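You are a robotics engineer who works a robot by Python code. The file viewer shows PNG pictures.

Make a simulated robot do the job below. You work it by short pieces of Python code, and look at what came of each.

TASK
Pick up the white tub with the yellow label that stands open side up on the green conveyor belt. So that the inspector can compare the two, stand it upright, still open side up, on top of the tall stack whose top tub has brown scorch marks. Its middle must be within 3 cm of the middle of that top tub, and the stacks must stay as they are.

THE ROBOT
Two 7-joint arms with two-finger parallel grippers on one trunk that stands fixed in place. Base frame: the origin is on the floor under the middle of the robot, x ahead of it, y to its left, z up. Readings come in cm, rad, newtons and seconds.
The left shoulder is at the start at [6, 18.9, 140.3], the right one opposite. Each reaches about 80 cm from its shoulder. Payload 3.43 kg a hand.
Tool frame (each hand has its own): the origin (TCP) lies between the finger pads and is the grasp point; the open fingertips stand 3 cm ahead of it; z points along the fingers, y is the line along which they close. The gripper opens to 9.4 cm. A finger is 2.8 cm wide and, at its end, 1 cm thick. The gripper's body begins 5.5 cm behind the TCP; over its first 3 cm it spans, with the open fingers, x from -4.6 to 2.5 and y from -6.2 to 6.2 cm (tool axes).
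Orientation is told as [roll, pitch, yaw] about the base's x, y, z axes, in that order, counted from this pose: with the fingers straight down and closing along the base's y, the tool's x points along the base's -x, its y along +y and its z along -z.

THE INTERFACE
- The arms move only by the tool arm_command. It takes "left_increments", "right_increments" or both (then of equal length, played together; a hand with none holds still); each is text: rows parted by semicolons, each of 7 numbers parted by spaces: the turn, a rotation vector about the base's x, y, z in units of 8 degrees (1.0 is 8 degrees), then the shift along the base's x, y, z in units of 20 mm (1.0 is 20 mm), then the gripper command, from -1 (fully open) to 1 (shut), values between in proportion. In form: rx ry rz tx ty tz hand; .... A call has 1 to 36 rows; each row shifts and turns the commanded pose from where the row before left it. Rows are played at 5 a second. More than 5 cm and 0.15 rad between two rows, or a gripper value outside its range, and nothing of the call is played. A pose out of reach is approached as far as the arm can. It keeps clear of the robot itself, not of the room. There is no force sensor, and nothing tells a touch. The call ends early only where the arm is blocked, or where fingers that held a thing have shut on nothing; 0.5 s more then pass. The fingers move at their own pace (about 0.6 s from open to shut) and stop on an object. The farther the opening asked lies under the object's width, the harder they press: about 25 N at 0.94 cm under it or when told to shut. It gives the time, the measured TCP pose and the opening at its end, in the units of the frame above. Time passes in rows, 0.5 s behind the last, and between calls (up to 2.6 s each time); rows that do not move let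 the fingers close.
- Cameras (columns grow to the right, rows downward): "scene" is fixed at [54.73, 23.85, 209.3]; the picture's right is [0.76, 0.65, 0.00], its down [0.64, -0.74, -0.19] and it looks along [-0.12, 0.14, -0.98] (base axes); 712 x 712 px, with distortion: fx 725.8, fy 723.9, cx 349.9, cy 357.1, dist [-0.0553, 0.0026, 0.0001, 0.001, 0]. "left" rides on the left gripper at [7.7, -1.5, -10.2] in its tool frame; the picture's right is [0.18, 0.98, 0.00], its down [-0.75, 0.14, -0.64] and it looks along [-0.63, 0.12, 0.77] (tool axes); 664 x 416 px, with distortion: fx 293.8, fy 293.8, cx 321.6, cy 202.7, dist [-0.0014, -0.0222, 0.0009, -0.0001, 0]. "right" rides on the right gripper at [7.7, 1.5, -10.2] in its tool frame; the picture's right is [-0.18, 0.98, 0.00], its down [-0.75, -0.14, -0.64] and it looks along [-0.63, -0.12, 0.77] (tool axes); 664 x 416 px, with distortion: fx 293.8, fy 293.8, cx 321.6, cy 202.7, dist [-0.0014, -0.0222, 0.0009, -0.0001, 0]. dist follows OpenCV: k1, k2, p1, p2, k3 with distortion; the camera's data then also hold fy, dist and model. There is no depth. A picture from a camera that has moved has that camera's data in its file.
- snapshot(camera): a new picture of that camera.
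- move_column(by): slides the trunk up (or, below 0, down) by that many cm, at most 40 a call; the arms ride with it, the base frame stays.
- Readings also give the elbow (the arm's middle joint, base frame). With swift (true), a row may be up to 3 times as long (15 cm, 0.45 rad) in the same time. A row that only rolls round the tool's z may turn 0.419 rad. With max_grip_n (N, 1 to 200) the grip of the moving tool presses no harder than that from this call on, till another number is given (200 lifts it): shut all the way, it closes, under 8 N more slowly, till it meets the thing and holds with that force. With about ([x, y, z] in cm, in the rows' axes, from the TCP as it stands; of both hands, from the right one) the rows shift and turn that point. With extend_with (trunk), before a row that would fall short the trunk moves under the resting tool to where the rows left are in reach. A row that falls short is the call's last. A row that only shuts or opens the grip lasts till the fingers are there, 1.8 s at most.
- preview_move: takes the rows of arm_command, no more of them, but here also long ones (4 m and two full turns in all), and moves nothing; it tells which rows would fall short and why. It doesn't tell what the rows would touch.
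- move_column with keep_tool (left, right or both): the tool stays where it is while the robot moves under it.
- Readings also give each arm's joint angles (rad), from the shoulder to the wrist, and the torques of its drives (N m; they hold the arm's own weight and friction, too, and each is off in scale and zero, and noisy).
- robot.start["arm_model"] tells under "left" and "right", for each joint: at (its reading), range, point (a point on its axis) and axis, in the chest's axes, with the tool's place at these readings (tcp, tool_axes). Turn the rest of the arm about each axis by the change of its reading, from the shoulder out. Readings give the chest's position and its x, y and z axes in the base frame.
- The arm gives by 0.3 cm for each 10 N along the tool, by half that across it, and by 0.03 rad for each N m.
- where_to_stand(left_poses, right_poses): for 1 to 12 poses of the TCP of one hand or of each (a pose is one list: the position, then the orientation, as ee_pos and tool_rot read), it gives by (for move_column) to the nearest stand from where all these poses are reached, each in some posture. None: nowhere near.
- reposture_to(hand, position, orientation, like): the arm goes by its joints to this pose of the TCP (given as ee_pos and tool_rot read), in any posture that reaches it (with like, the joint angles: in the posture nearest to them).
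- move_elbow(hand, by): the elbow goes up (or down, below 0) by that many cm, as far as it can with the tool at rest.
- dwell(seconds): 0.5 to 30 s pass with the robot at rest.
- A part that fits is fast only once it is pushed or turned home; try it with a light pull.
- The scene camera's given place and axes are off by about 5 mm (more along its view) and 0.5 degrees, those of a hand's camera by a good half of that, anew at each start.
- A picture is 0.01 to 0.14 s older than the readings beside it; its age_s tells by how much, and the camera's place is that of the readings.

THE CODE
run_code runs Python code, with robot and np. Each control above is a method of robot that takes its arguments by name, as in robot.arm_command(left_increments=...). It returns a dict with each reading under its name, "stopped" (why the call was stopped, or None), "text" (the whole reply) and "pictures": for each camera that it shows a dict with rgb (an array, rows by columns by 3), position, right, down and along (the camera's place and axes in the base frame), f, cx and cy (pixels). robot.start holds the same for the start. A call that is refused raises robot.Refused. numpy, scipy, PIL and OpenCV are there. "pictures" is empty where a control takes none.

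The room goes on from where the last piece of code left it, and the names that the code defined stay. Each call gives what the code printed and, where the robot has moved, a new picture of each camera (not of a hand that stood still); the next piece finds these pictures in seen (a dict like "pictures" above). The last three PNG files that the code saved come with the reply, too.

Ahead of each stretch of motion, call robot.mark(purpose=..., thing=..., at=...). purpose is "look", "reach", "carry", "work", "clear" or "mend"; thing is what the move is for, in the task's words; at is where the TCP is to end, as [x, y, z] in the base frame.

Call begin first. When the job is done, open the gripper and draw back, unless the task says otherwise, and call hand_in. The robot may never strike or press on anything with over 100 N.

Request:
begin()

```text
The code runs in /workdir/runs/start0.
clock: 0.0
left_ee_pos: [14.26, 43.92, 137.65]
left_tool_rot: [-0.001, 0.0, -0.001]
left_finger_gap: 9.4
left_joint angles: [1.25, -0.016, -0.012, 2.264, 0.0, 0.906, -1.25]
left_joint torques: [0.27, -6.18, -6.51, -4.41, 0.0, 0.04, -0.01]
left_elbow: [6.97, 21.6, 172.16]
right_ee_pos: [28.08, 5.71, 137.55]
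right_tool_rot: [-0.002, 0.0, 0.002]
right_finger_gap: 9.4
right_joint angles: [-0.836, 0.208, -0.072, 2.056, 0.0, 0.948, 0.836]
right_joint torques: [-0.11, -8.22, -6.66, -4.77, -0.06, -0.01, -0.01]
right_elbow: [11.99, -12.22, 171.15]
trunk travel left (down, up): [-97.5, 1.5]
chest position: [0.08, 0.23, 140.31]
chest axes: [[1.0, 0.0004, -0.0002], [-0.0004, 1.0, -0.0011], [0.0002, 0.0011, 1.0]]
at 0 s; pictures: scene, right, left
```

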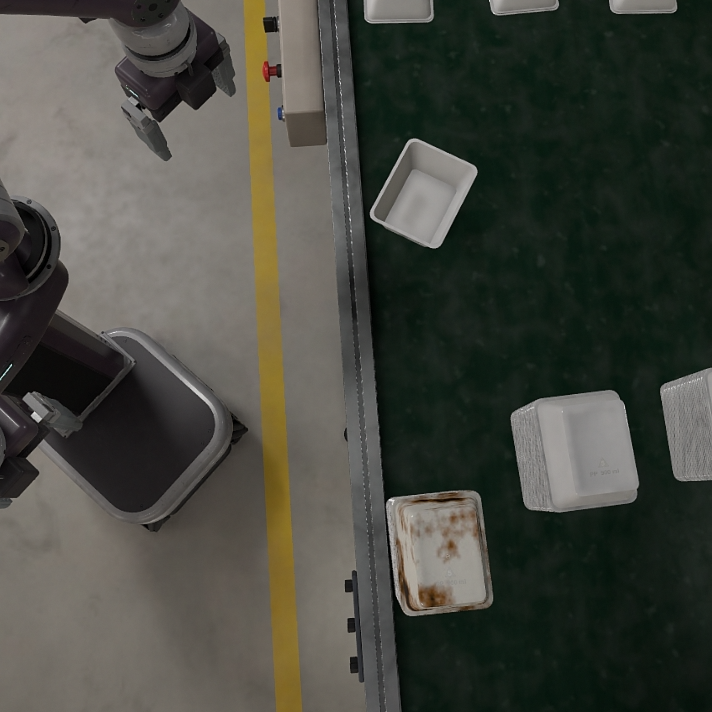

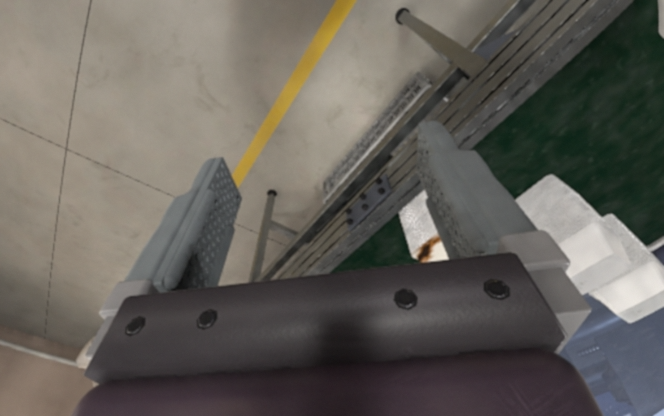

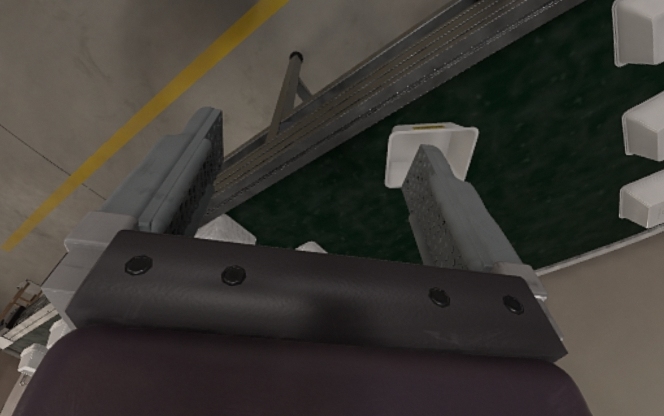

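```python
import cv2, numpy as np
from PIL import Image
print(robot.start.keys())
P=robot.start['pictures']
for k,v in P.items():
    print(k,{a:b for a,b in v.items() if a!='rgb'})
print(robot.start['arm_model'])
def crop(img,x0,y0,x1,y1,s,name):
    im=Image.fromarray(img[y0:y1,x0:x1]).resize(((x1-x0)*s,(y1-y0)*s),Image.BICUBIC); im.save(name)
crop(P['scene']['rgb'],350,120,500,270,6,'a.png')
crop(P['scene']['rgb'],360,370,712,640,3,'b.png')
crop(P['left']['rgb'],370,100,500,210,7,'c.png')
```

```text
dict_keys(['stopped', 'text', 'clock', 'left_ee_pos', 'left_tool_rot', 'left_finger_gap', 'left_joint angles', 'left_joint torques', 'left_elbow', 'right_ee_pos', 'right_tool_rot', 'right_finger_gap', 'right_joint angles', 'right_joint torques', 'right_elbow', 'trunk travel left (down, up)', 'chest position', 'chest axes', 'pictures', 'arm_model'])
scene {'position': array([ 54.73,  23.85, 209.3 ]), 'right': array([0.7577, 0.6527, 0.    ]), 'down': array([ 0.6409, -0.744 , -0.1888]), 'along': array([-0.1232,  0.143 , -0.982 ]), 'f': 725.8, 'cx': 349.9, 'cy': 357.1, 'fy': 723.9, 'dist': array([-0.0553,  0.0026,  0.0001,  0.001 ,  0.    ]), 'model': 'radial', 'age_s': 0.116}
right {'position': array([ 20.38,   7.02, 147.64]), 'right': array([1.821e-01, 9.833e-01, 1.000e-04]), 'down': array([ 0.7542, -0.1397,  0.6417]), 'along': array([ 0.631 , -0.1168, -0.767 ]), 'f': 293.8, 'cx': 321.6, 'cy': 202.7, 'fy': 293.8, 'dist': array([-0.0014, -0.0222,  0.0009, -0.0001,  0.    ]), 'model': 'radial', 'age_s': 0.107}
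left {'position': array([  6.53,  42.52, 147.7 ]), 'right': array([-1.850e-01,  9.827e-01, -7.000e-04]), 'down': array([0.7543, 0.1425, 0.6409]), 'along': array([ 0.6299,  0.118 , -0.7676]), 'f': 293.8, 'cx': 321.6, 'cy': 202.7, 'fy': 293.8, 'dist': array([-0.0014, -0.0222,  0.0009, -0.0001,  0.    ]), 'model': 'radial', 'age_s': 0.121}
{'left': {'at': [1.25, -0.01571, -0.01292, 2.26352, 0.0, 0.9067, -1.25], 'range': [[-2.25147, 2.25147], [-0.31416, 2.70526], [-0.45379, 1.65806], [0.03491, 2.56563], [-2.86234, 2.86234], [-2.00713, 0.95993], [-3.00197, 3.00197]], 'point': [[5.97, 18.74, -9.94], [5.97, 18.73, 0.06], [5.89, 18.47, 15.94], [6.83, 21.31, 31.91], [9.66, 29.81, 29.32], [14.23, 43.57, 18.0], [14.23, 43.58, 11.0]], 'axis': [[-0.0002, -0.0011, 1.0], [-0.949, 0.3154, 0.0002], [-0.949, 0.3154, 0.0002], [-0.949, 0.3154, 0.0002], [-0.2485, -0.748, 0.6154], [-0.949, 0.3154, 0.0002], [-0.0002, -0.0013, 1.0]], 'slides': [False, False, False, False, False, False, False], 'tcp': [14.23, 43.6, -2.5], 'tool_axes': [[-1.0, 0.0, -0.0002], [0.0, 1.0, 0.0013], [0.0002, 0.0013, -1.0]]}, 'right': {'at': [-0.83584, 0.20804, -0.07156, 2.05652, 0.0, 0.94841, 0.83531], 'range': [[-2.25147, 2.25147], [-0.31416, 2.70526], [-0.45379, 1.65806], [0.03491, 2.56563], [-2.86234, 2.86234], [-2.00713, 0.95993], [-3.00197, 3.00197]], 'point': [[5.97, -19.03, -9.98], [5.97, -19.04, 0.02], [8.17, -16.63, 15.56], [11.92, -12.49, 30.82], [17.99, -5.77, 28.6], [28.01, 5.33, 17.89], [28.01, 5.34, 10.89]], 'axis': [[0.0002, 0.0011, -1.0], [-0.7419, 0.6705, 0.0006], [-0.7419, 0.6705, 0.0006], [-0.7419, 0.6705, 0.0006], [0.545, 0.6034, -0.5822], [-0.7418, 0.6706, 0.0006], [0.0002, 0.0012, -1.0]], 'slides': [False, False, False, False, False, False, False], 'tcp': [28.02, 5.35, -2.61], 'tool_axes': [[-1.0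, -0.0005, -0.0002], [-0.0005, 1.0, 0.0012], [0.0002, 0.0012, -1.0]]}}
at 0 s; pictures: a.png, b.png, c.png
```

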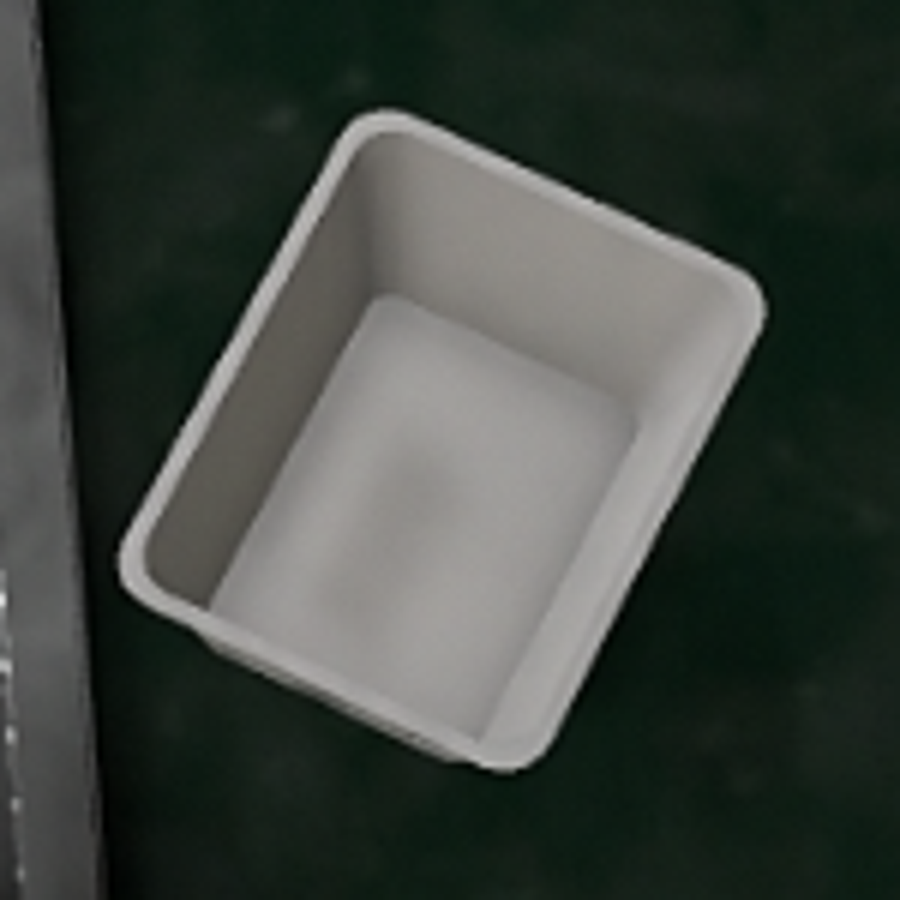

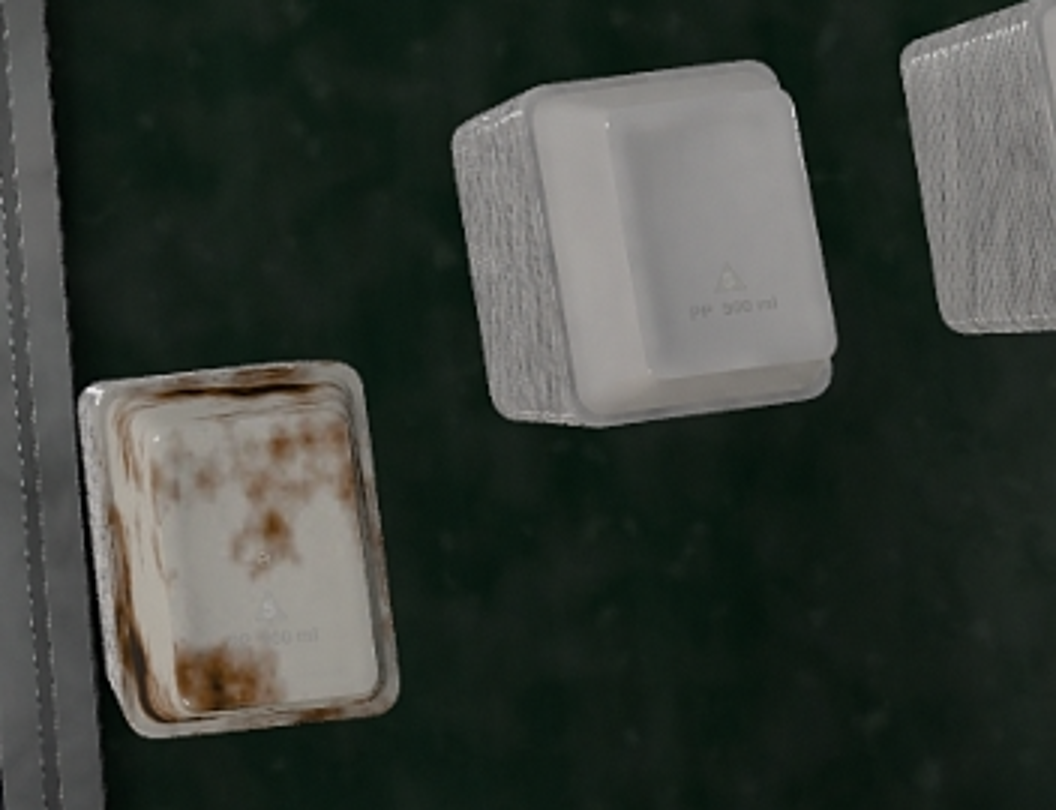

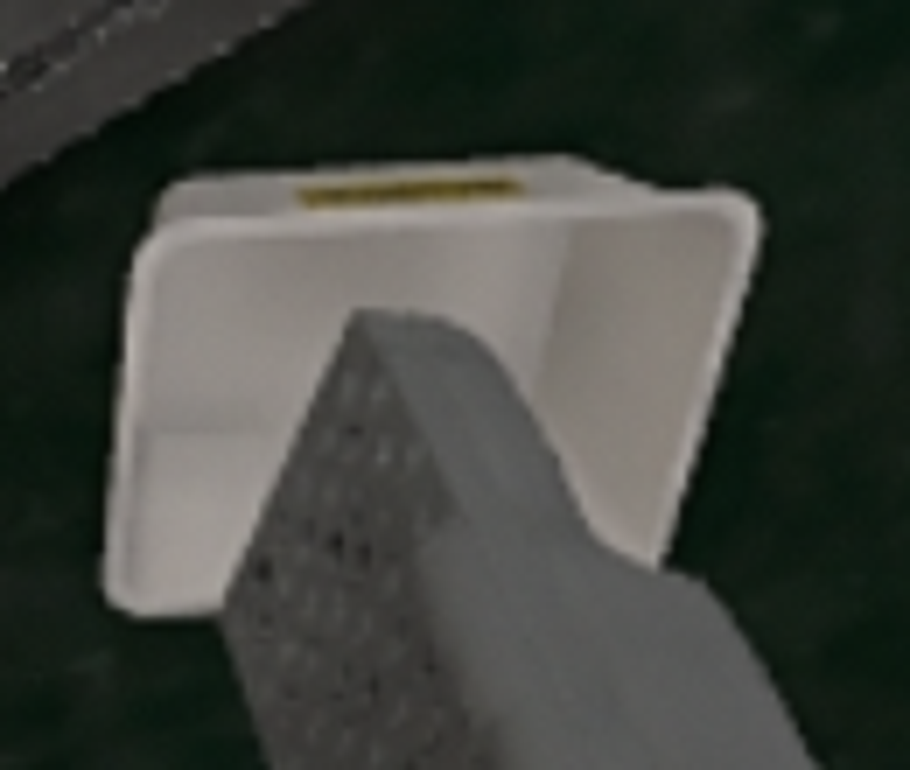

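```python
def K(c): return np.array([[c['f'],0,c['cx']],[0,c.get('fy',c['f']),c['cy']],[0,0,1.]])
def Rm(c): return np.array([c['right'],c['down'],c['along']])
def ray(c,uv):
    p=cv2.undistortPoints(np.array([[uv]],float),K(c),np.array(c['dist']))[0,0]
    d=Rm(c).T@np.array([p[0],p[1],1]); return np.array(c['position'],float),d/np.linalg.norm(d)
def proj(c,X):
    X=np.atleast_2d(np.array(X,float)); Xc=(X-c['position'])@Rm(c).T
    return cv2.projectPoints(Xc,np.zeros(3),np.zeros(3),K(c),np.array(c['dist']))[0][:,0]
def atz(c,uv,z):
    o,d=ray(c,uv); return o+d*(z-o[2])/d[2]
def tri(obs):
    A=np.zeros((3,3));b=np.zeros(3);rs=[ray(c,uv) for c,uv in obs]
    for o,d in rs:
        M=np.eye(3)-np.outer(d,d);A+=M;b+=M@o
    X=np.linalg.solve(A,b)
    return X,[float(np.linalg.norm(np.cross(X-o,d))) for o,d in rs]
np.set_printoptions(precision=2,suppress=True)
S,L,R=P['scene'],P['left'],P['right']
def cs(p,x0,y0,s): return ((p[0]+.5)/s-.5+x0,(p[1]+.5)/s-.5+y0)
for n,a,b in [('A',(372,95),(772,188)),('D',(105,580),(135,225)),('C',(528,788),(98,620))]:
    print(n,tri([(S,cs(a,350,120,6)),(L,cs(b,370,100,7))]))
print('bottom C',tri([(S,cs((478,742),350,120,6)),(L,cs((140,432),370,100,7))]))
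print('bottom A',tri([(S,cs((383,287),350,120,6)),(L,cs((575,155),370,100,7))]))
crop(R['rgb'],380,150,664,340,4,'a.png')
crop(L['rgb'],170,190,350,280,6,'b.png')
crop(S['rgb'],370,470,520,630,6,'c.png')
```

```text
A (array([24.08, 75.02, 98.37]), [0.18231592737513774, 0.1823159273751513])
D (array([27.9 , 59.02, 99.07]), [0.21897481436481375, 0.21897481436482824])
C (array([40.22, 62.  , 99.06]), [0.11324017574930513, 0.11324017574933742])
bottom C (array([37.47, 63.96, 92.59]), [0.5123705421965643, 0.5123705421965659])
bottom A (array([26.49, 73.27, 92.03]), [0.3738677221378586, 0.37386772213785197])
at 0 s; pictures: a.png, b.png, c.png
```

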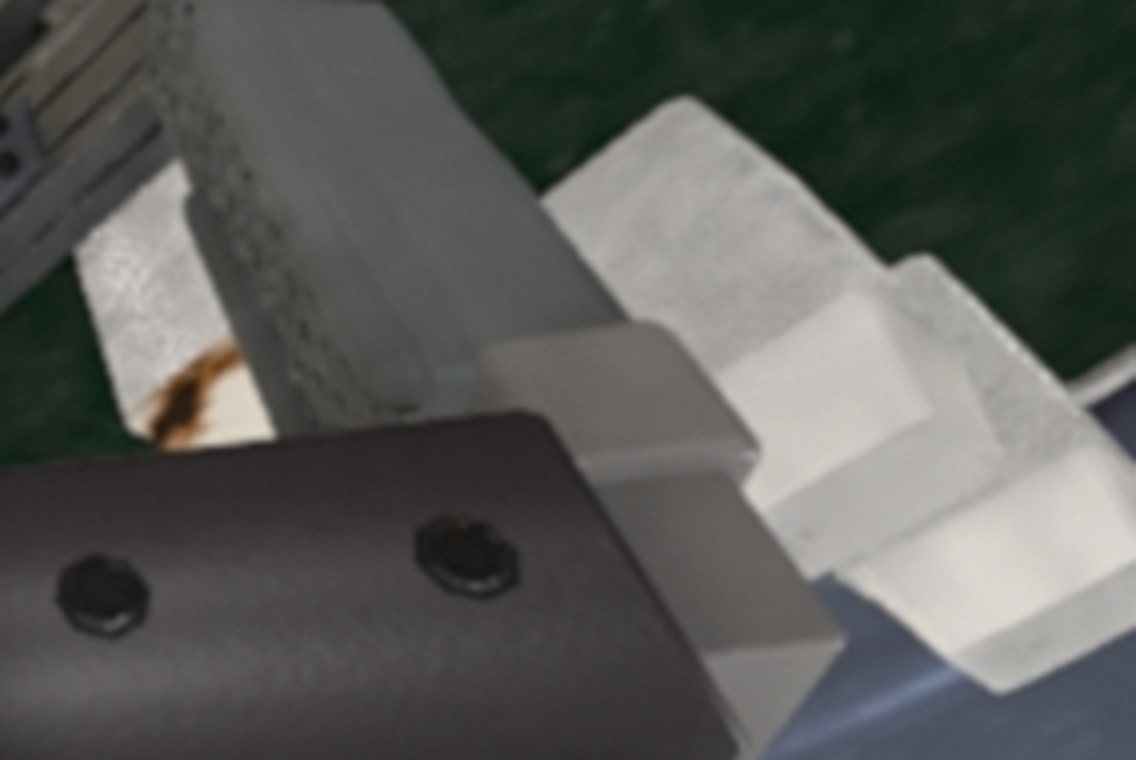

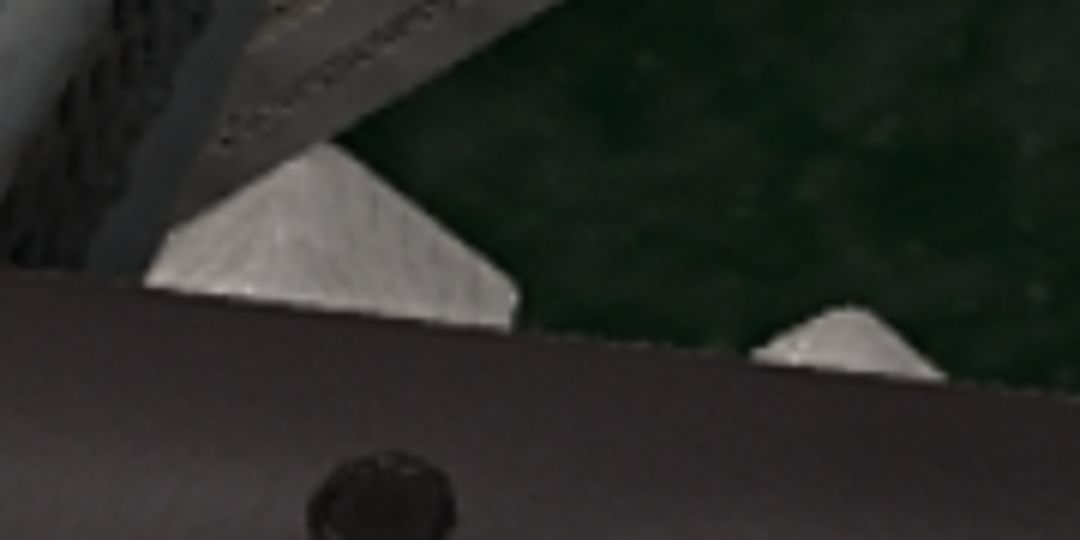

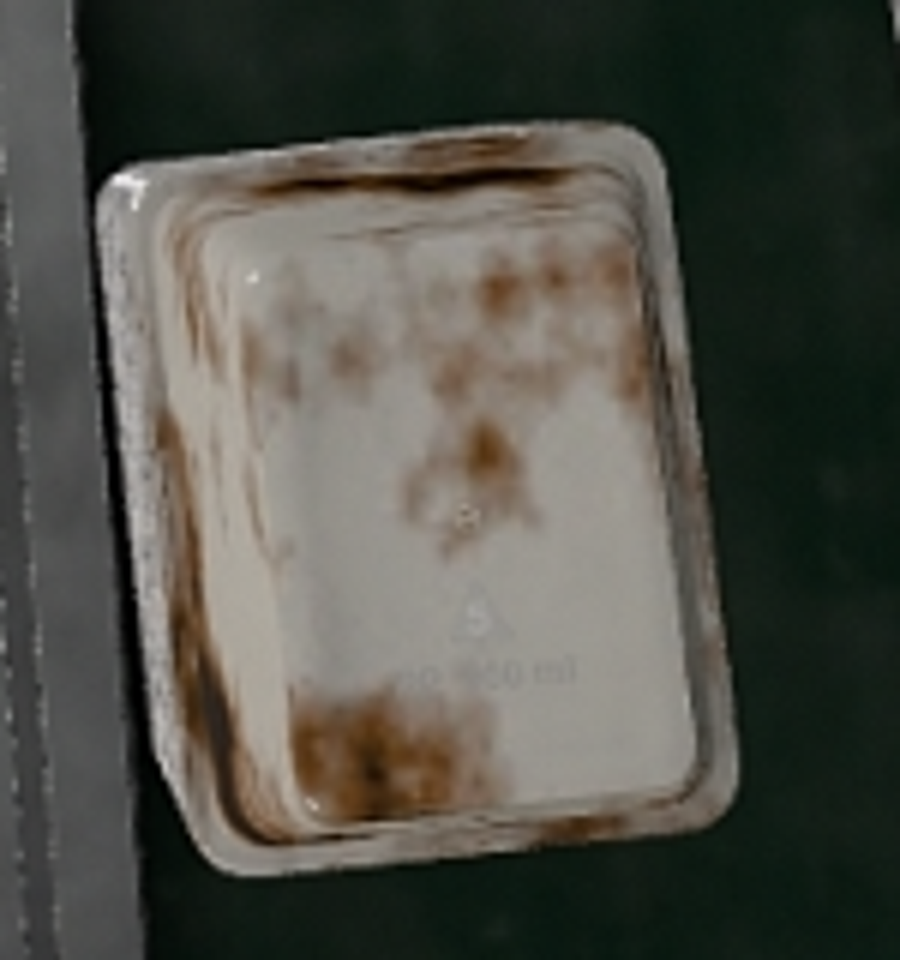

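```python
def snap(cam,n=4):
    cs_=[]
    for i in range(n):
        r=robot.snapshot(camera=cam); cs_.append(r['pictures'][cam])
    c=dict(cs_[-1]); c['rgb']=np.mean([x['rgb'].astype(float) for x in cs_],0).round().astype(np.uint8)
    return c,r
S1,r=snap('scene');L1,_=snap('left');R1,r=snap('right')
print(r['text'])
print(np.abs(S1['rgb'].astype(int)-S['rgb']).mean(), np.abs(S1['rgb'].astype(int)-S['rgb']).max())
def enh(img,lo,hi): return np.clip((img.astype(float)-lo)/(hi-lo)*255,0,255).astype(np.uint8)
crop(enh(S1['rgb'],60,190),350,120,500,270,6,'a.png')
crop(enh(L1['rgb'],70,170),370,100,500,210,7,'b.png')
crop(enh(S1['rgb'],70,190),490,370,660,530,6,'c.png')
```

```text
taken
0.6475159649455036 4
at 0 s; pictures: a.png, b.png, c.png
```

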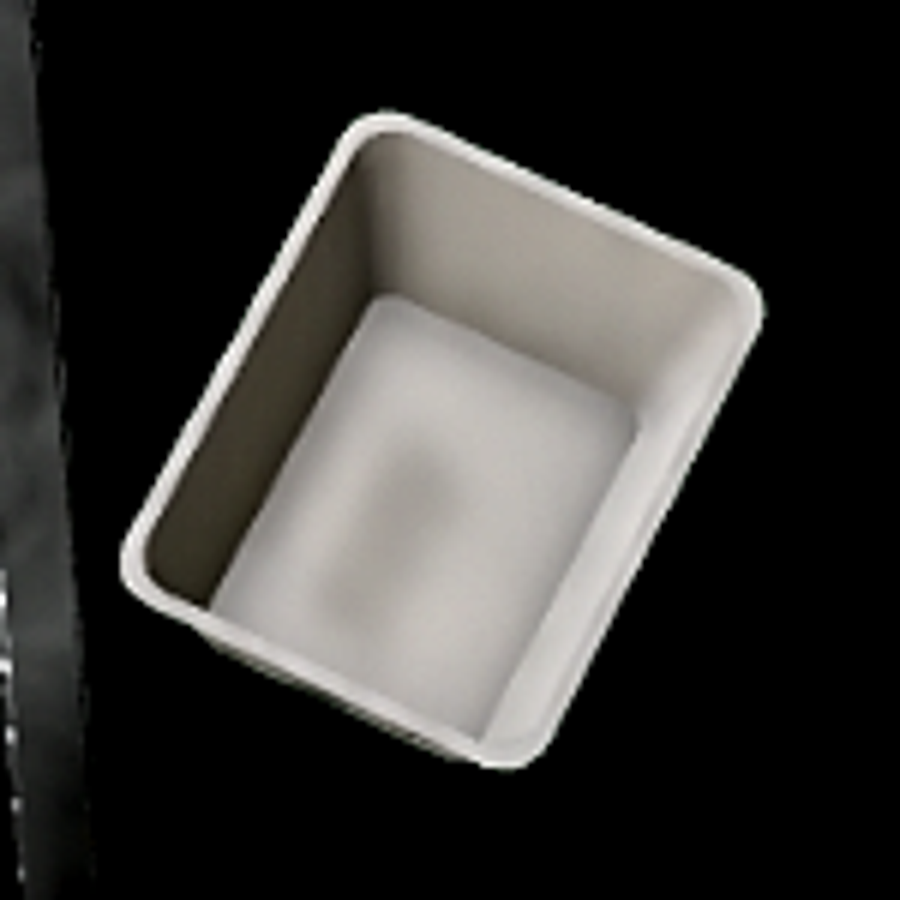

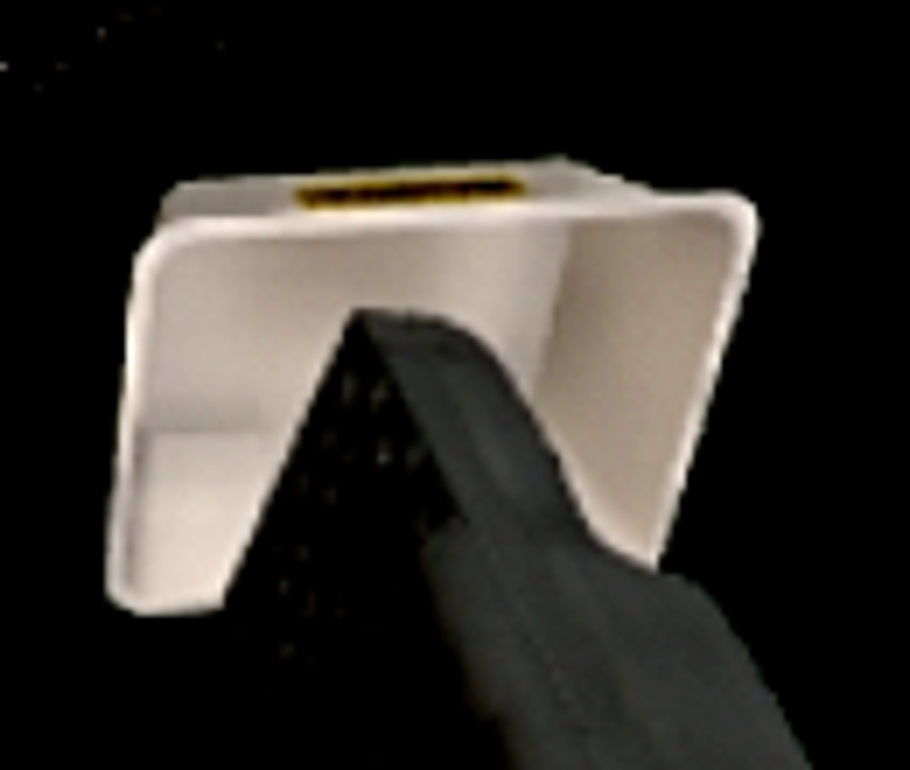

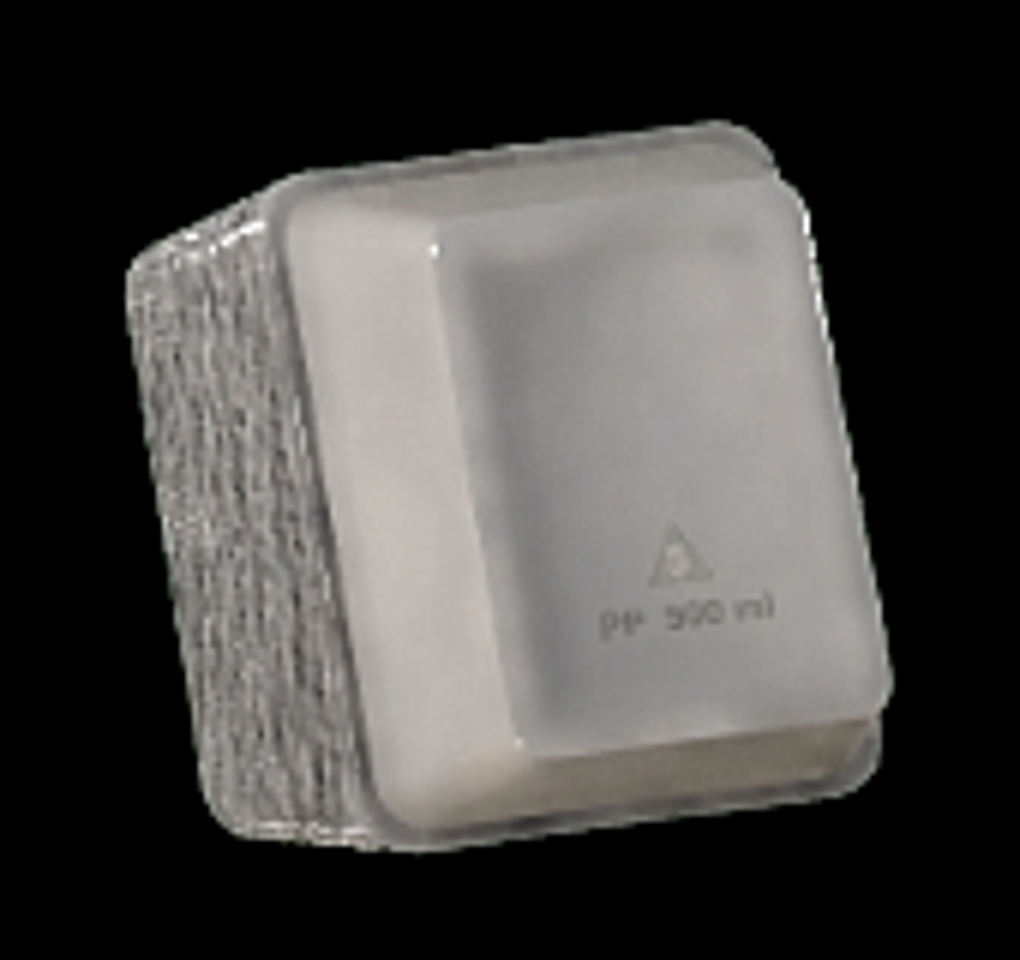

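```python
from scipy.optimize import least_squares
from scipy.spatial.transform import Rotation as Rot
def rr(a,b,r,z,n=8):
    pts=[]
    for sx,sy,t0 in [(1,1,0),(-1,1,90),(-1,-1,180),(1,-1,270)]:
        for t in np.radians(np.linspace(t0,t0+90,n)):
            pts.append([sx*(a-r)+r*np.cos(t),sy*(b-r)+r*np.sin(t),z])
    pts=np.array(pts+[pts[0]]); out=[]
    for p,q in zip(pts[:-1],pts[1:]):
        m=max(1,int(np.linalg.norm(q-p)>2)*6)
        for k in range(m): out.append(p+(q-p)*k/m)
    return np.array(out+[pts[0]])
def dpoly(poly,pts):
    pts=np.array(pts,float);a=poly[:-1][None];b=poly[1:][None];p=pts[:,None]
    t=np.clip(((p-a)*(b-a)).sum(-1)/(((b-a)**2).sum(-1)+1e-12),0,1)
    return np.linalg.norm(p-(a+t[...,None]*(b-a)),axis=-1).min(1)
def Rz(a): return Rot.from_euler('z',a).as_matrix()
def contour(img,box,thr,s=6):
    x0,y0,x1,y1=box
    g=cv2.resize(img[y0:y1,x0:x1].astype(np.float32).mean(2),None,fx=s,fy=s,interpolation=cv2.INTER_CUBIC)
    c,_=cv2.findContours((g>thr).astype(np.uint8),cv2.RETR_EXTERNAL,cv2.CHAIN_APPROX_NONE)
    return max(c,key=cv2.contourArea)[:,0].astype(float)
def CS(pts,x0,y0,s): return np.array([cs(p,x0,y0,s) for p in pts])
cS=contour(S1['rgb'],(350,120,500,270),105)[::20]
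m=(cS[:,0]>180)&(cS[:,0]<485)&(cS[:,1]>600)
S_rim=CS(cS[~m],350,120,6)
S_outb=CS([(240,656),(330,704),(420,748)],350,120,6)
S_in=CS([(160,520),(250,350),(340,182),(450,151),(570,211),(680,266),(190,598),(300,654)],350,120,6)
S_bot=CS([(225,585),(295,447),(362,320),(430,307),(520,352),(610,396),(625,455),(560,581),(490,718)],350,120,6)
cL=contour(L1['rgb'],(370,100,500,210),92,7)[::20]
m=((cL[:,0]<210)&(cL[:,1]>240))|((cL[:,0]>675)&(cL[:,1]<520))
L_rim=CS(np.vstack([cL[m],[(250,216),(580,200)]]),370,100,7)
L_outb=CS([(220,177),(380,168),(540,158)],370,100,7)
L_bot=CS([(160,433),(260,430)],370,100,7)
def model(p):
    x,y,yaw,z,a,b,r,fl,h,c,d=p
    T=lambda q:q@Rz(yaw).T+[x,y,z]
    return dict(rim=T(rr(a,b,r,0)),inn=T(rr(a-fl,b-fl,max(r-fl,.2),0)),bot=T(rr(c,d,.7,-h+.2)),outb=T(rr(c+.15,d+.15,.8,-h)))
def res(p):
    M=model(p)
    return np.concatenate([dpoly(proj(S1,M['rim']),S_rim),dpoly(proj(S1,M['inn']),S_in),dpoly(proj(S1,M['bot']),S_bot),dpoly(proj(S1,M['outb']),S_outb),
      dpoly(proj(L1,M['rim']),L_rim),dpoly(proj(L1,M['outb']),L_outb),dpoly(proj(L1,M['bot']),L_bot)])
f=least_squares(res,[32,68.5,np.radians(103),99,8.2,6.3,1.3,.6,7.5,6.2,4.4],loss='soft_l1',f_scale=.4)
tp=f.x;print(tp,np.degrees(tp[2]),np.sqrt((f.fun**2).mean()))
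def overlay(c,polys,box,s,name,img=None):
    x0,y0,x1,y1=box
    im=cv2.resize((c['rgb'] if img is None else img)[y0:y1,x0:x1],None,fx=s,fy=s,interpolation=cv2.INTER_CUBIC).copy()
    cols=[(255,0,0),(0,200,255),(255,0,255),(255,255,0),(0,255,0),(80,80,255)]
    for i,q in enumerate(polys):
        uv=(proj(c,q)-[x0,y0]+.5)*s-.5
        cv2.polylines(im,[np.clip(uv*16,-1e7,1e7).astype(np.int32)],False,cols[i%6],1,cv2.LINE_AA,4)
    Image.fromarray(im).save(name)
overlay(S1,list(model(tp).values()),(350,120,500,270),6,'a.png')
overlay(L1,list(model(tp).values()),(370,100,500,210),7,'b.png')
```

```text
[32.05 68.42  1.81 98.8   8.19  6.35  1.49  0.62  6.14  5.89  4.26] 103.87710523697716 0.5843479766707342
at 0 s; pictures: a.png, b.png
```

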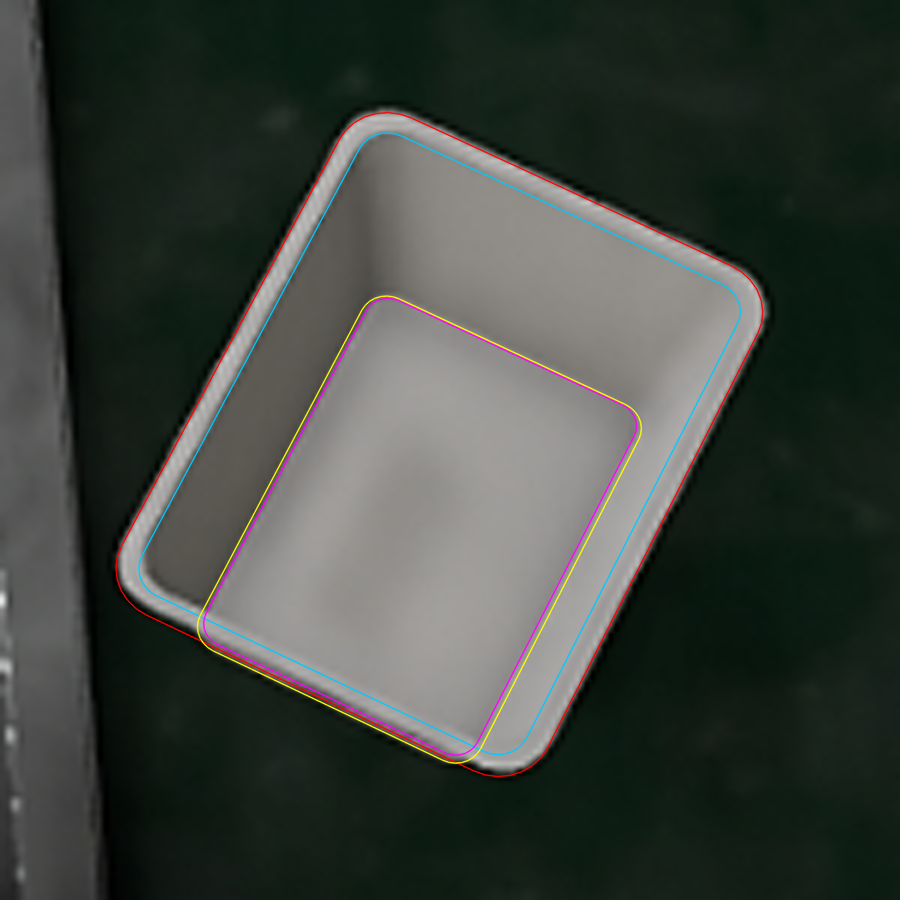

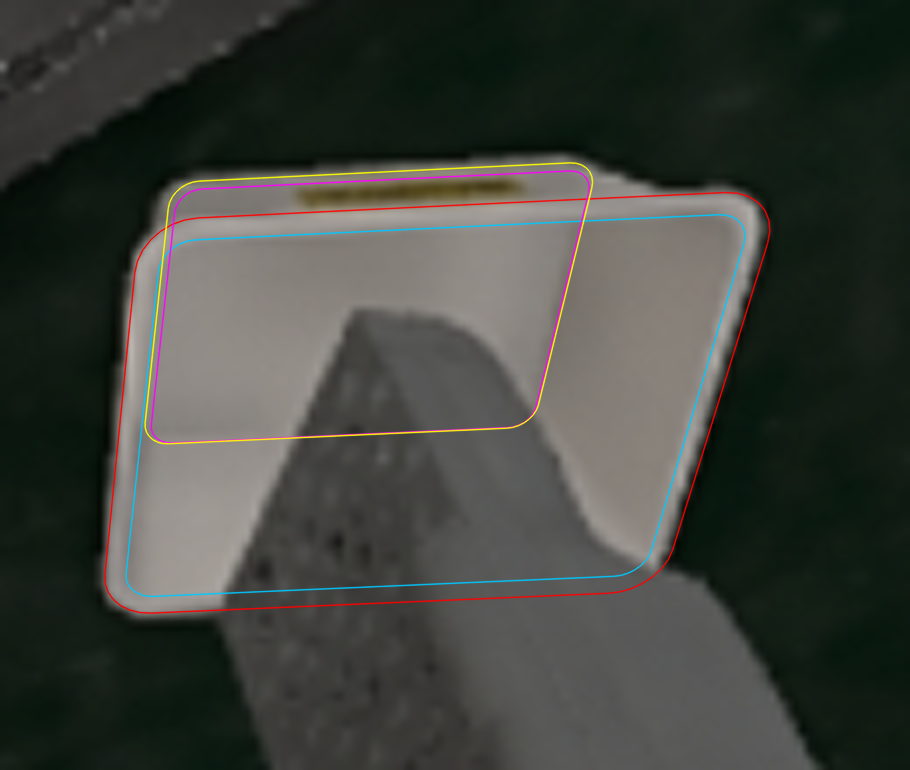

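```python
def adj(c,e):
    c2=dict(c);M=Rm(c);M2=Rot.from_rotvec(np.radians(e[3:6])).as_matrix()@M
    c2['position']=c['position']+M.T@e[:3];c2['right'],c2['down'],c2['along']=M2;return c2
# stack points
cK=contour(S1['rgb'],(370,470,520,630),75)
K_rim=CS([(400,133),(560,119),(650,133),(672,220),(692,390),(715,570),(738,770),(725,818),(640,839),(450,858),(260,877),(215,866)],370,470,6)
K_top=CS([(300,244),(450,232),(580,222),(645,340),(668,540),(693,740),(600,800),(480,812),(350,824),(288,740),(265,560),(240,340)],370,470,6)
K_base=CS([(97,230),(120,470),(150,740),(115,170)],370,470,6)
KR_base=CS([(100,222),(160,172)],380,150,4)
KL_base=CS([(190,221),(290,157),(360,161),(490,267)],170,190,6)
def smodel(p,q):
    x,y,yaw,z,a,b,r,fl,h,c,d=p
    sx,sy,syaw,sz=q
    T=lambda w:w@Rz(syaw).T+[sx,sy,0]
    return dict(rim=T(rr(a,b,r,sz-h)),top=T(rr(c+.15,d+.15,.8,sz)),base=T(rr(a,b,r,z-h)))
def res2(v):
    p,q,eS,eL,eR=v[:11],v[11:15],v[15:21],v[21:27],v[27:33]
    s,l,r_=adj(S1,eS),adj(L1,eL),adj(R1,eR);M=model(p);N=smodel(p,q)
    return np.concatenate([np.concatenate([dpoly(proj(s,M['rim']),S_rim)*.5,dpoly(proj(s,M['inn']),S_in),dpoly(proj(s,M['bot']),S_bot),dpoly(proj(s,M['outb']),S_outb),
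      dpoly(proj(l,M['rim']),L_rim)*.5,dpoly(proj(l,M['outb']),L_outb),dpoly(proj(l,M['bot']),L_bot),
      dpoly(proj(s,N['rim']),K_rim),dpoly(proj(s,N['top']),K_top),dpoly(proj(s,N['base']),K_base),dpoly(proj(l,N['base']),KL_base[2:])])/.4,
      eS/[.5,.5,.8,.4,.4,.4],eL/.25,eR/.25])
f=least_squares(res2,np.r_[tp,69,26,np.radians(137.5),119,np.zeros(18)],loss='soft_l1',f_scale=2)
v=f.x;print(v,np.degrees(v[[2,13]]),np.sqrt((f.fun**2).mean()))
N=smodel(v[:11],v[11:15])
overlay(adj(S1,v[15:21]),list(N.values()),(370,470,520,630),6,'a.png')
overlay(adj(R1,v[27:33]),list(N.values()),(380,150,560,300),6,'b.png')
overlay(adj(L1,v[21:27]),list(N.values()),(170,190,350,300),6,'c.png')
```

```text
[ 32.02  67.91   1.81  99.07   8.05   6.32   1.39   0.61   6.38   5.91
   4.18  69.18  25.87   2.38 113.7    0.2   -0.26  -0.2    0.32   0.26
   0.12  -0.08  -0.03   0.02   0.06   0.16  -0.04   0.     0.     0.
   0.     0.     0.  ] [103.85 136.36] 0.5047121688335076
at 0 s; pictures: a.png, b.png, c.png
```

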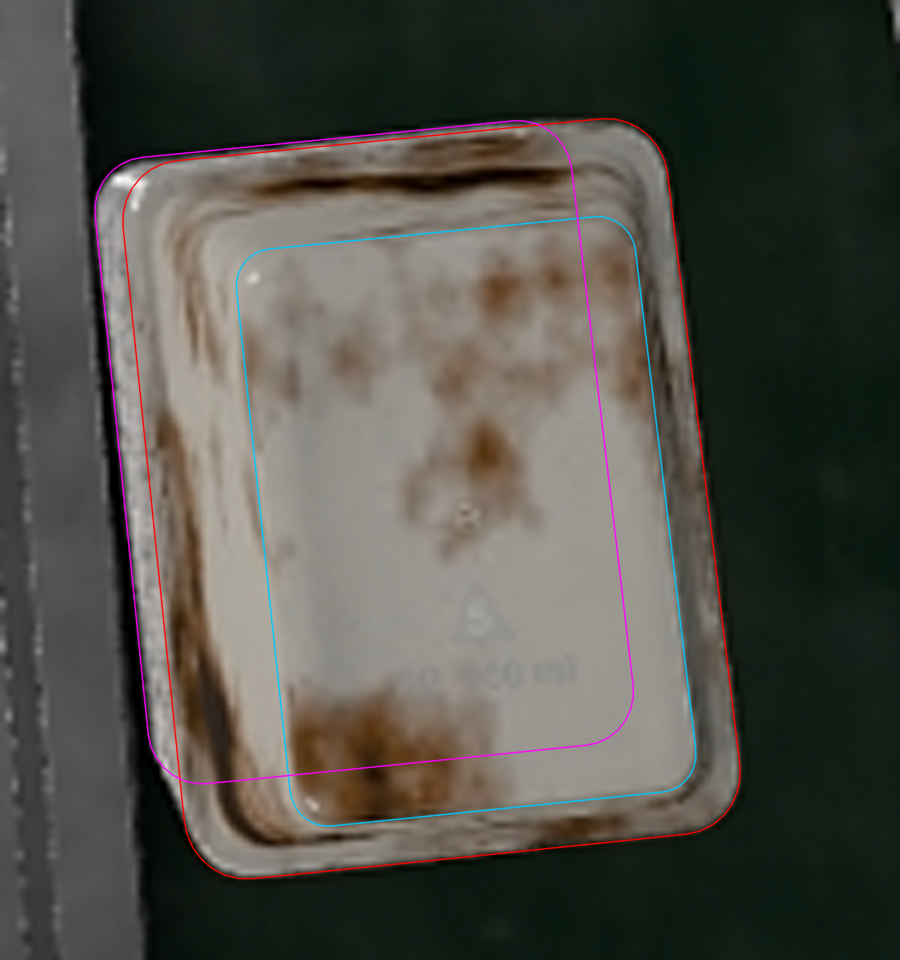

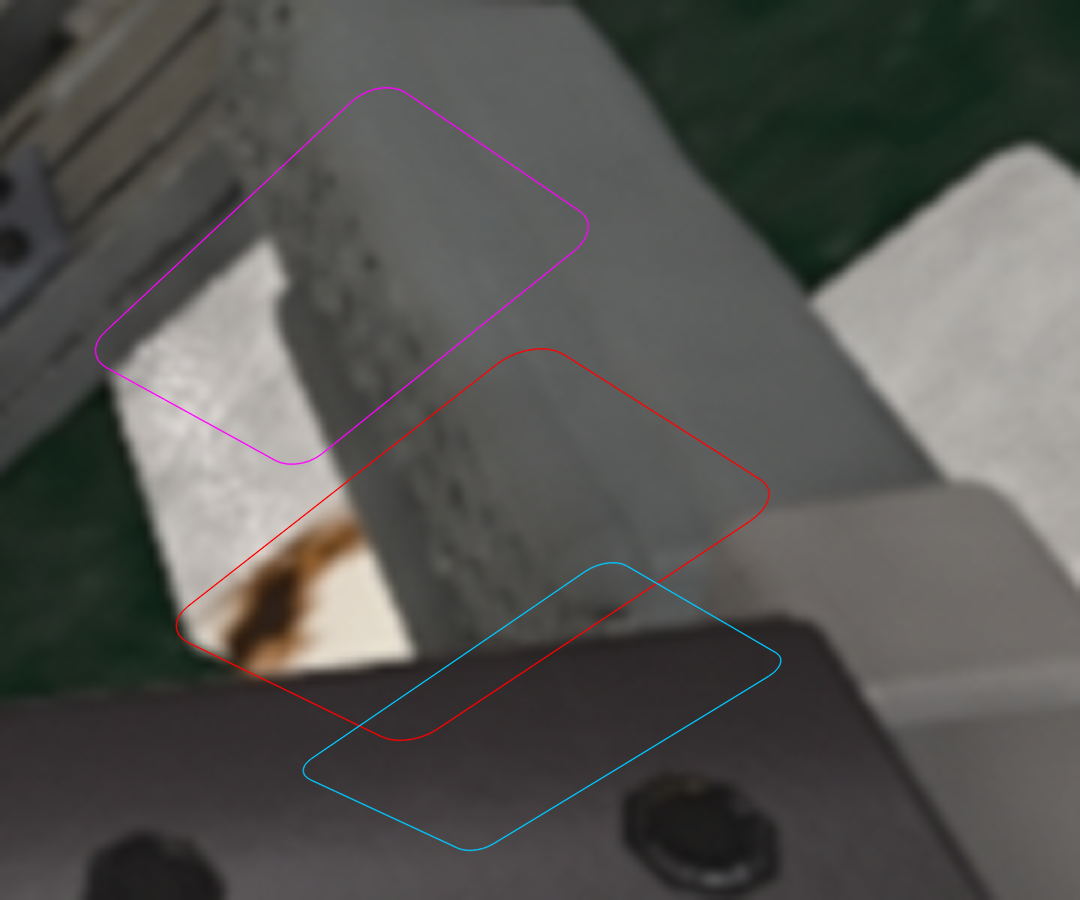

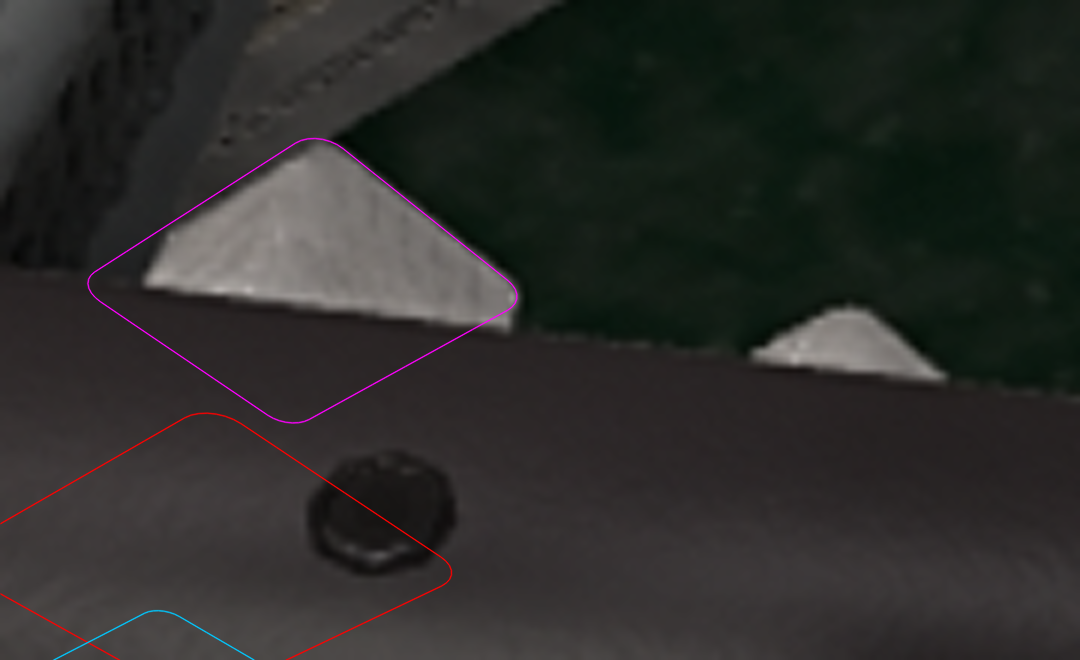

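```python
R0=np.diag([-1.,1,-1])
def toolR(rpy): return Rot.from_euler('xyz',rpy).as_matrix()@R0
def rpy(Rt): return Rot.from_matrix(Rt@R0.T).as_euler('xyz')
TILT=np.radians(13.5)
def grasp_pose(x,y,yaw,zrim):
    n=np.array([np.cos(yaw-np.pi/2),np.sin(yaw-np.pi/2),0])
    return np.array([x,y,zrim-.5])-5.9*n, toolR([TILT,0,yaw-np.pi])
gp,gR=grasp_pose(*v[:4]); pp,pR=grasp_pose(v[11],v[12],v[13],v[14]+v[8])
print(gp,rpy(gR),gR[:,2],pp,rpy(pR))
def row(p0,Ra,p1,Rb,g):
    rv=Rot.from_matrix(Rb@Ra.T).as_rotvec()/np.radians(8)
    return ' '.join('%.4f'%x for x in [*rv,*((p1-p0)/2),g])
def rows(poses,gs): return '; '.join(row(*a,*b,g) for a,b,g in zip(poses[:-1],poses[1:],gs))
p0=np.array(robot.start['left_ee_pos']);Rs=toolR(robot.start['left_tool_rot'])
up=np.array([0,0,1.])
ps=[(p0,Rs),(gp-9*gR[:,2],gR),(gp,gR),(gp+up*20,gR),(pp+up*6,pR),(pp,pR),(pp-pR[:,2]*10,pR)]
print(robot.preview_move(left_increments=rows(ps,[0]*6))['text'])
print(robot.where_to_stand(left_poses=[[*map(float,p),*map(float,rpy(r))] for p,r in ps[1:]])['text'])
```

```text
[26.29 66.5  98.57] [ 0.24  0.   -1.33] [ 0.23  0.06 -0.97] [ 65.11  21.6  119.58] [ 0.24  0.   -0.76]
left hand would fall short: row 4, 6 (row 4: joint 6 at its end (1 is at the shoulder); short by 1.4 cm and 0.017 rad; no clear posture reaches the last pose from here; it does with the tool turned by [0.192, -0.175, 0.0] rad about the base axes; with extend_with the robot looks for a place from which the rows are in reach)
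by: None
at 0 s; pictures: scene
```

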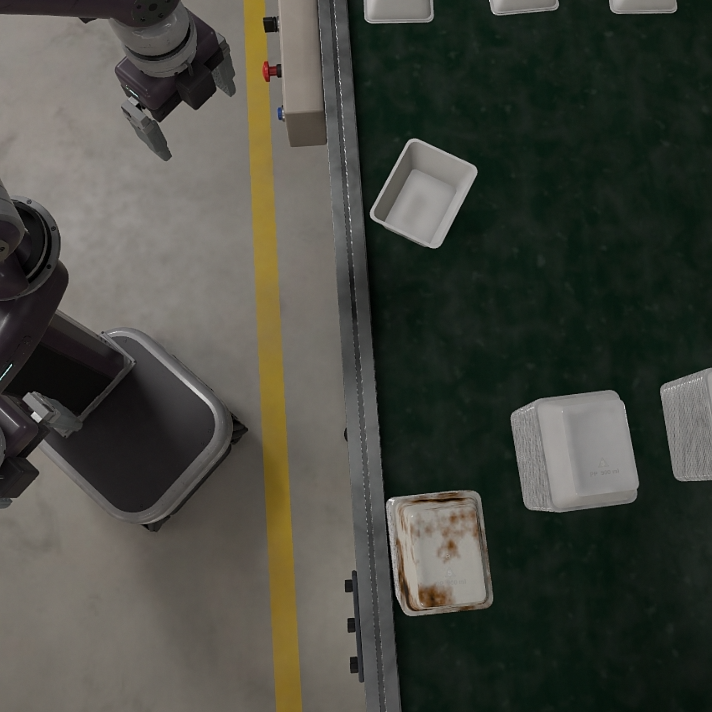

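```python
AM=robot.start['arm_model'];CH=np.array(robot.start['chest position']);CA=np.array(robot.start['chest axes']).T
def fk(q,hand='left',ch=None):
    m=AM[hand];Rr=np.eye(3);t=np.zeros(3);pts=[]
    ch=CH if ch is None else ch
    for i in range(7):
        a=np.array(m['axis'][i]);p=np.array(m['point'][i]);pts.append(CA@(Rr@p+t)+ch)
        Ri=Rot.from_rotvec(a/np.linalg.norm(a)*(q[i]-m['at'][i])).as_matrix()
        t=Rr@(p-Ri@p)+t;Rr=Rr@Ri
    return CA@(Rr@np.array(m['tcp'])+t)+ch,CA@Rr@np.array(m['tool_axes']).T,np.array(pts)
def ik(p,Rt,q0,hand='left'):
    rg=np.array(AM[hand]['range'])
    def r(q):
        a,b,_=fk(q,hand);return np.r_[a-p,30*Rot.from_matrix(b@Rt.T).as_rotvec(),.05*(q-q0)]
    f=least_squares(r,np.clip(q0,rg[:,0]+.011,rg[:,1]-.011),bounds=(rg[:,0]+.01,rg[:,1]-.01));return f.x,np.linalg.norm(f.fun[:6])
q0=np.array(robot.start['left_joint angles'])
for pitch in [0,5,8,12,15]:
    D=Rot.from_euler('y',-np.radians(pitch)).as_matrix()
    a,b=gR@D,pR@D
    ps=[(p0,Rs),(gp-9*gR[:,2],a),(gp,a),(gp+up*20,a),(np.array([50,48,124.]),Rz(-.25)@b),(pp+up*5,b),(pp,b),(pp-b[:,2]*9,b)]
    print(pitch,b[:,2]);q=q0
    for p,r_ in ps[1:]:
        q,e=ik(p,r_,q);print('  ',p,q,round(e,2))
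    print(robot.preview_move(left_increments=rows(ps,[0]*7))['text'])
```

```text
0 [ 0.16  0.17 -0.97]
   [ 24.25  65.99 107.33] [ 1.28  1.24 -0.08  1.44 -2.67 -0.46  0.12] 0.0
   [26.29 66.5  98.57] [ 1.25  1.52 -0.09  1.17 -2.68 -0.45  0.15] 0.0
   [ 26.29  66.5  118.57] [ 1.25  1.03 -0.16  1.52 -2.81 -0.64  0.31] 0.0
   [ 50.  48. 124.] [ 0.65  0.9  -0.22  1.7  -2.85 -0.49  1.23] 3.85
   [ 65.11  21.6  124.58] [ 0.12  1.03 -0.22  1.44 -2.85 -0.6   2.  ] 10.41
   [ 65.11  21.6  119.58] [ 0.11  1.12 -0.22  1.44 -2.85 -0.51  2.  ] 9.82
   [ 63.66  20.08 128.33] [ 0.1   0.93 -0.22  1.5  -2.85 -0.65  2.03] 10.75
left hand would fall short: row 5, 7 (row 5: joint 6 at its end (1 is at the shoulder); short by 0.8 cm and 0.0 rad; no clear posture reaches the last pose from here; it does with the tool turned by [0.192, -0.175, 0.0] rad about the base axes; with extend_with the robot looks for a place from which the rows are in reach)
5 [ 0.22  0.11 -0.97]
   [ 24.25  65.99 107.33] [ 1.3   1.28 -0.08  1.34 -2.7  -0.61  0.13] 0.0
   [26.29 66.5  98.57] [ 1.26  1.57 -0.1   1.06 -2.7  -0.61  0.18] 0.0
   [ 26.29  66.5  118.57] [ 1.26  1.08 -0.16  1.43 -2.79 -0.78  0.29] 0.0
   [ 50.  48. 124.] [ 0.65  0.92 -0.22  1.64 -2.85 -0.57  1.24] 1.58
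   [ 65.11  21.6  124.58] [ 0.12  1.03 -0.22  1.44 -2.85 -0.58  2.  ] 7.99
   [ 65.11  21.6  119.58] [ 0.11  1.12 -0.22  1.44 -2.85 -0.49  2.  ] 7.4
   [ 63.1   20.63 128.29] [ 0.11  0.91 -0.22  1.53 -2.85 -0.6   2.02] 8.18
every row is in reach
8 [ 0.26  0.07 -0.96]
   [ 24.25  65.99 107.33] [ 1.31  1.31 -0.09  1.28 -2.71 -0.7   0.14] 0.0
   [26.29 66.5  98.57] [ 1.28  1.61 -0.12  0.98 -2.72 -0.71  0.19] 0.0
   [ 26.29  66.5  118.57] [ 1.28  1.11 -0.17  1.37 -2.78 -0.87  0.28] 0.0
   [ 50.  48. 124.] [ 0.65  0.93 -0.21  1.6  -2.85 -0.62  1.25] 0.21
   [ 65.11  21.6  124.58] [ 0.11  1.02 -0.22  1.44 -2.85 -0.56  2.  ] 6.55
   [ 65.11  21.6  119.58] [ 0.1   1.12 -0.22  1.43 -2.85 -0.47  2.  ] 5.96
   [ 62.77  20.96 128.24] [ 0.11  0.9  -0.22  1.55 -2.85 -0.58  2.01] 6.64
every row is in reach
12 [ 0.31  0.02 -0.95]
   [ 24.25  65.99 107.33] [ 1.32  1.31  0.    1.14  0.42  0.82 -2.98] 0.0
   [26.29 66.5  98.57] [ 1.29  1.65 -0.06  0.81  0.41  0.86 -2.93] 0.0
   [ 26.29  66.5  118.57] [ 1.29  1.16 -0.21  1.34  0.38  0.95 -2.88] 0.39
   [ 50.  48. 124.] [ 0.67  0.94 -0.21  1.58  0.39  0.66 -2.  ] 0.0
   [ 65.11  21.6  124.58] [ 0.04  1.09 -0.26  1.31 -0.01  0.69 -0.82] 0.0
   [ 65.11  21.6  119.58] [ 0.04  1.16 -0.22  1.3  -0.02  0.59 -0.82] 0.0
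   [ 62.34  21.41 128.14] [ 0.04  0.94 -0.26  1.47 -0.02  0.67 -0.82] 0.0
left hand would fall short: row 3 (row 3: joint 6 at its end (1 is at the shoulder); short by 1.1 cm and 0.0 rad; another posture of the arm reaches the last pose; with extend_with the robot looks for a place from which the rows are in reach)
15 [ 0.34 -0.02 -0.94]
   [ 24.25  65.99 107.33] [ 1.33  1.36 -0.03  1.07  0.41  0.92 -2.98] 0.0
   [26.29 66.5  98.57] [ 1.3   1.76 -0.21  0.8   0.41  0.95 -2.92] 0.24
   [ 26.29  66.5  118.57] [ 1.29  1.16 -0.22  1.36  0.4   0.95 -2.9 ] 1.59
   [ 50.  48. 124.] [ 0.7   0.95 -0.21  1.57  0.47  0.69 -2.08] 0.0
   [ 65.11  21.6  124.58] [ 0.06  1.07 -0.26  1.36  0.06  0.62 -0.89] 0.0
   [ 65.11  21.6  119.58] [ 0.06  1.15 -0.22  1.35  0.07  0.52 -0.9 ] 0.0
   [ 62.02  21.74 128.03] [ 0.06  0.92 -0.25  1.53  0.07  0.6  -0.9 ] 0.0
left hand would fall short: row 3, 4 (row 3: joint 6 at its end (1 is at the shoulder); short by 6.9 cm and 0.0 rad; another posture of the arm reaches the last pose; with extend_with the robot looks for a place from which the rows are in reach)
at 0 s; pictures: scene
```

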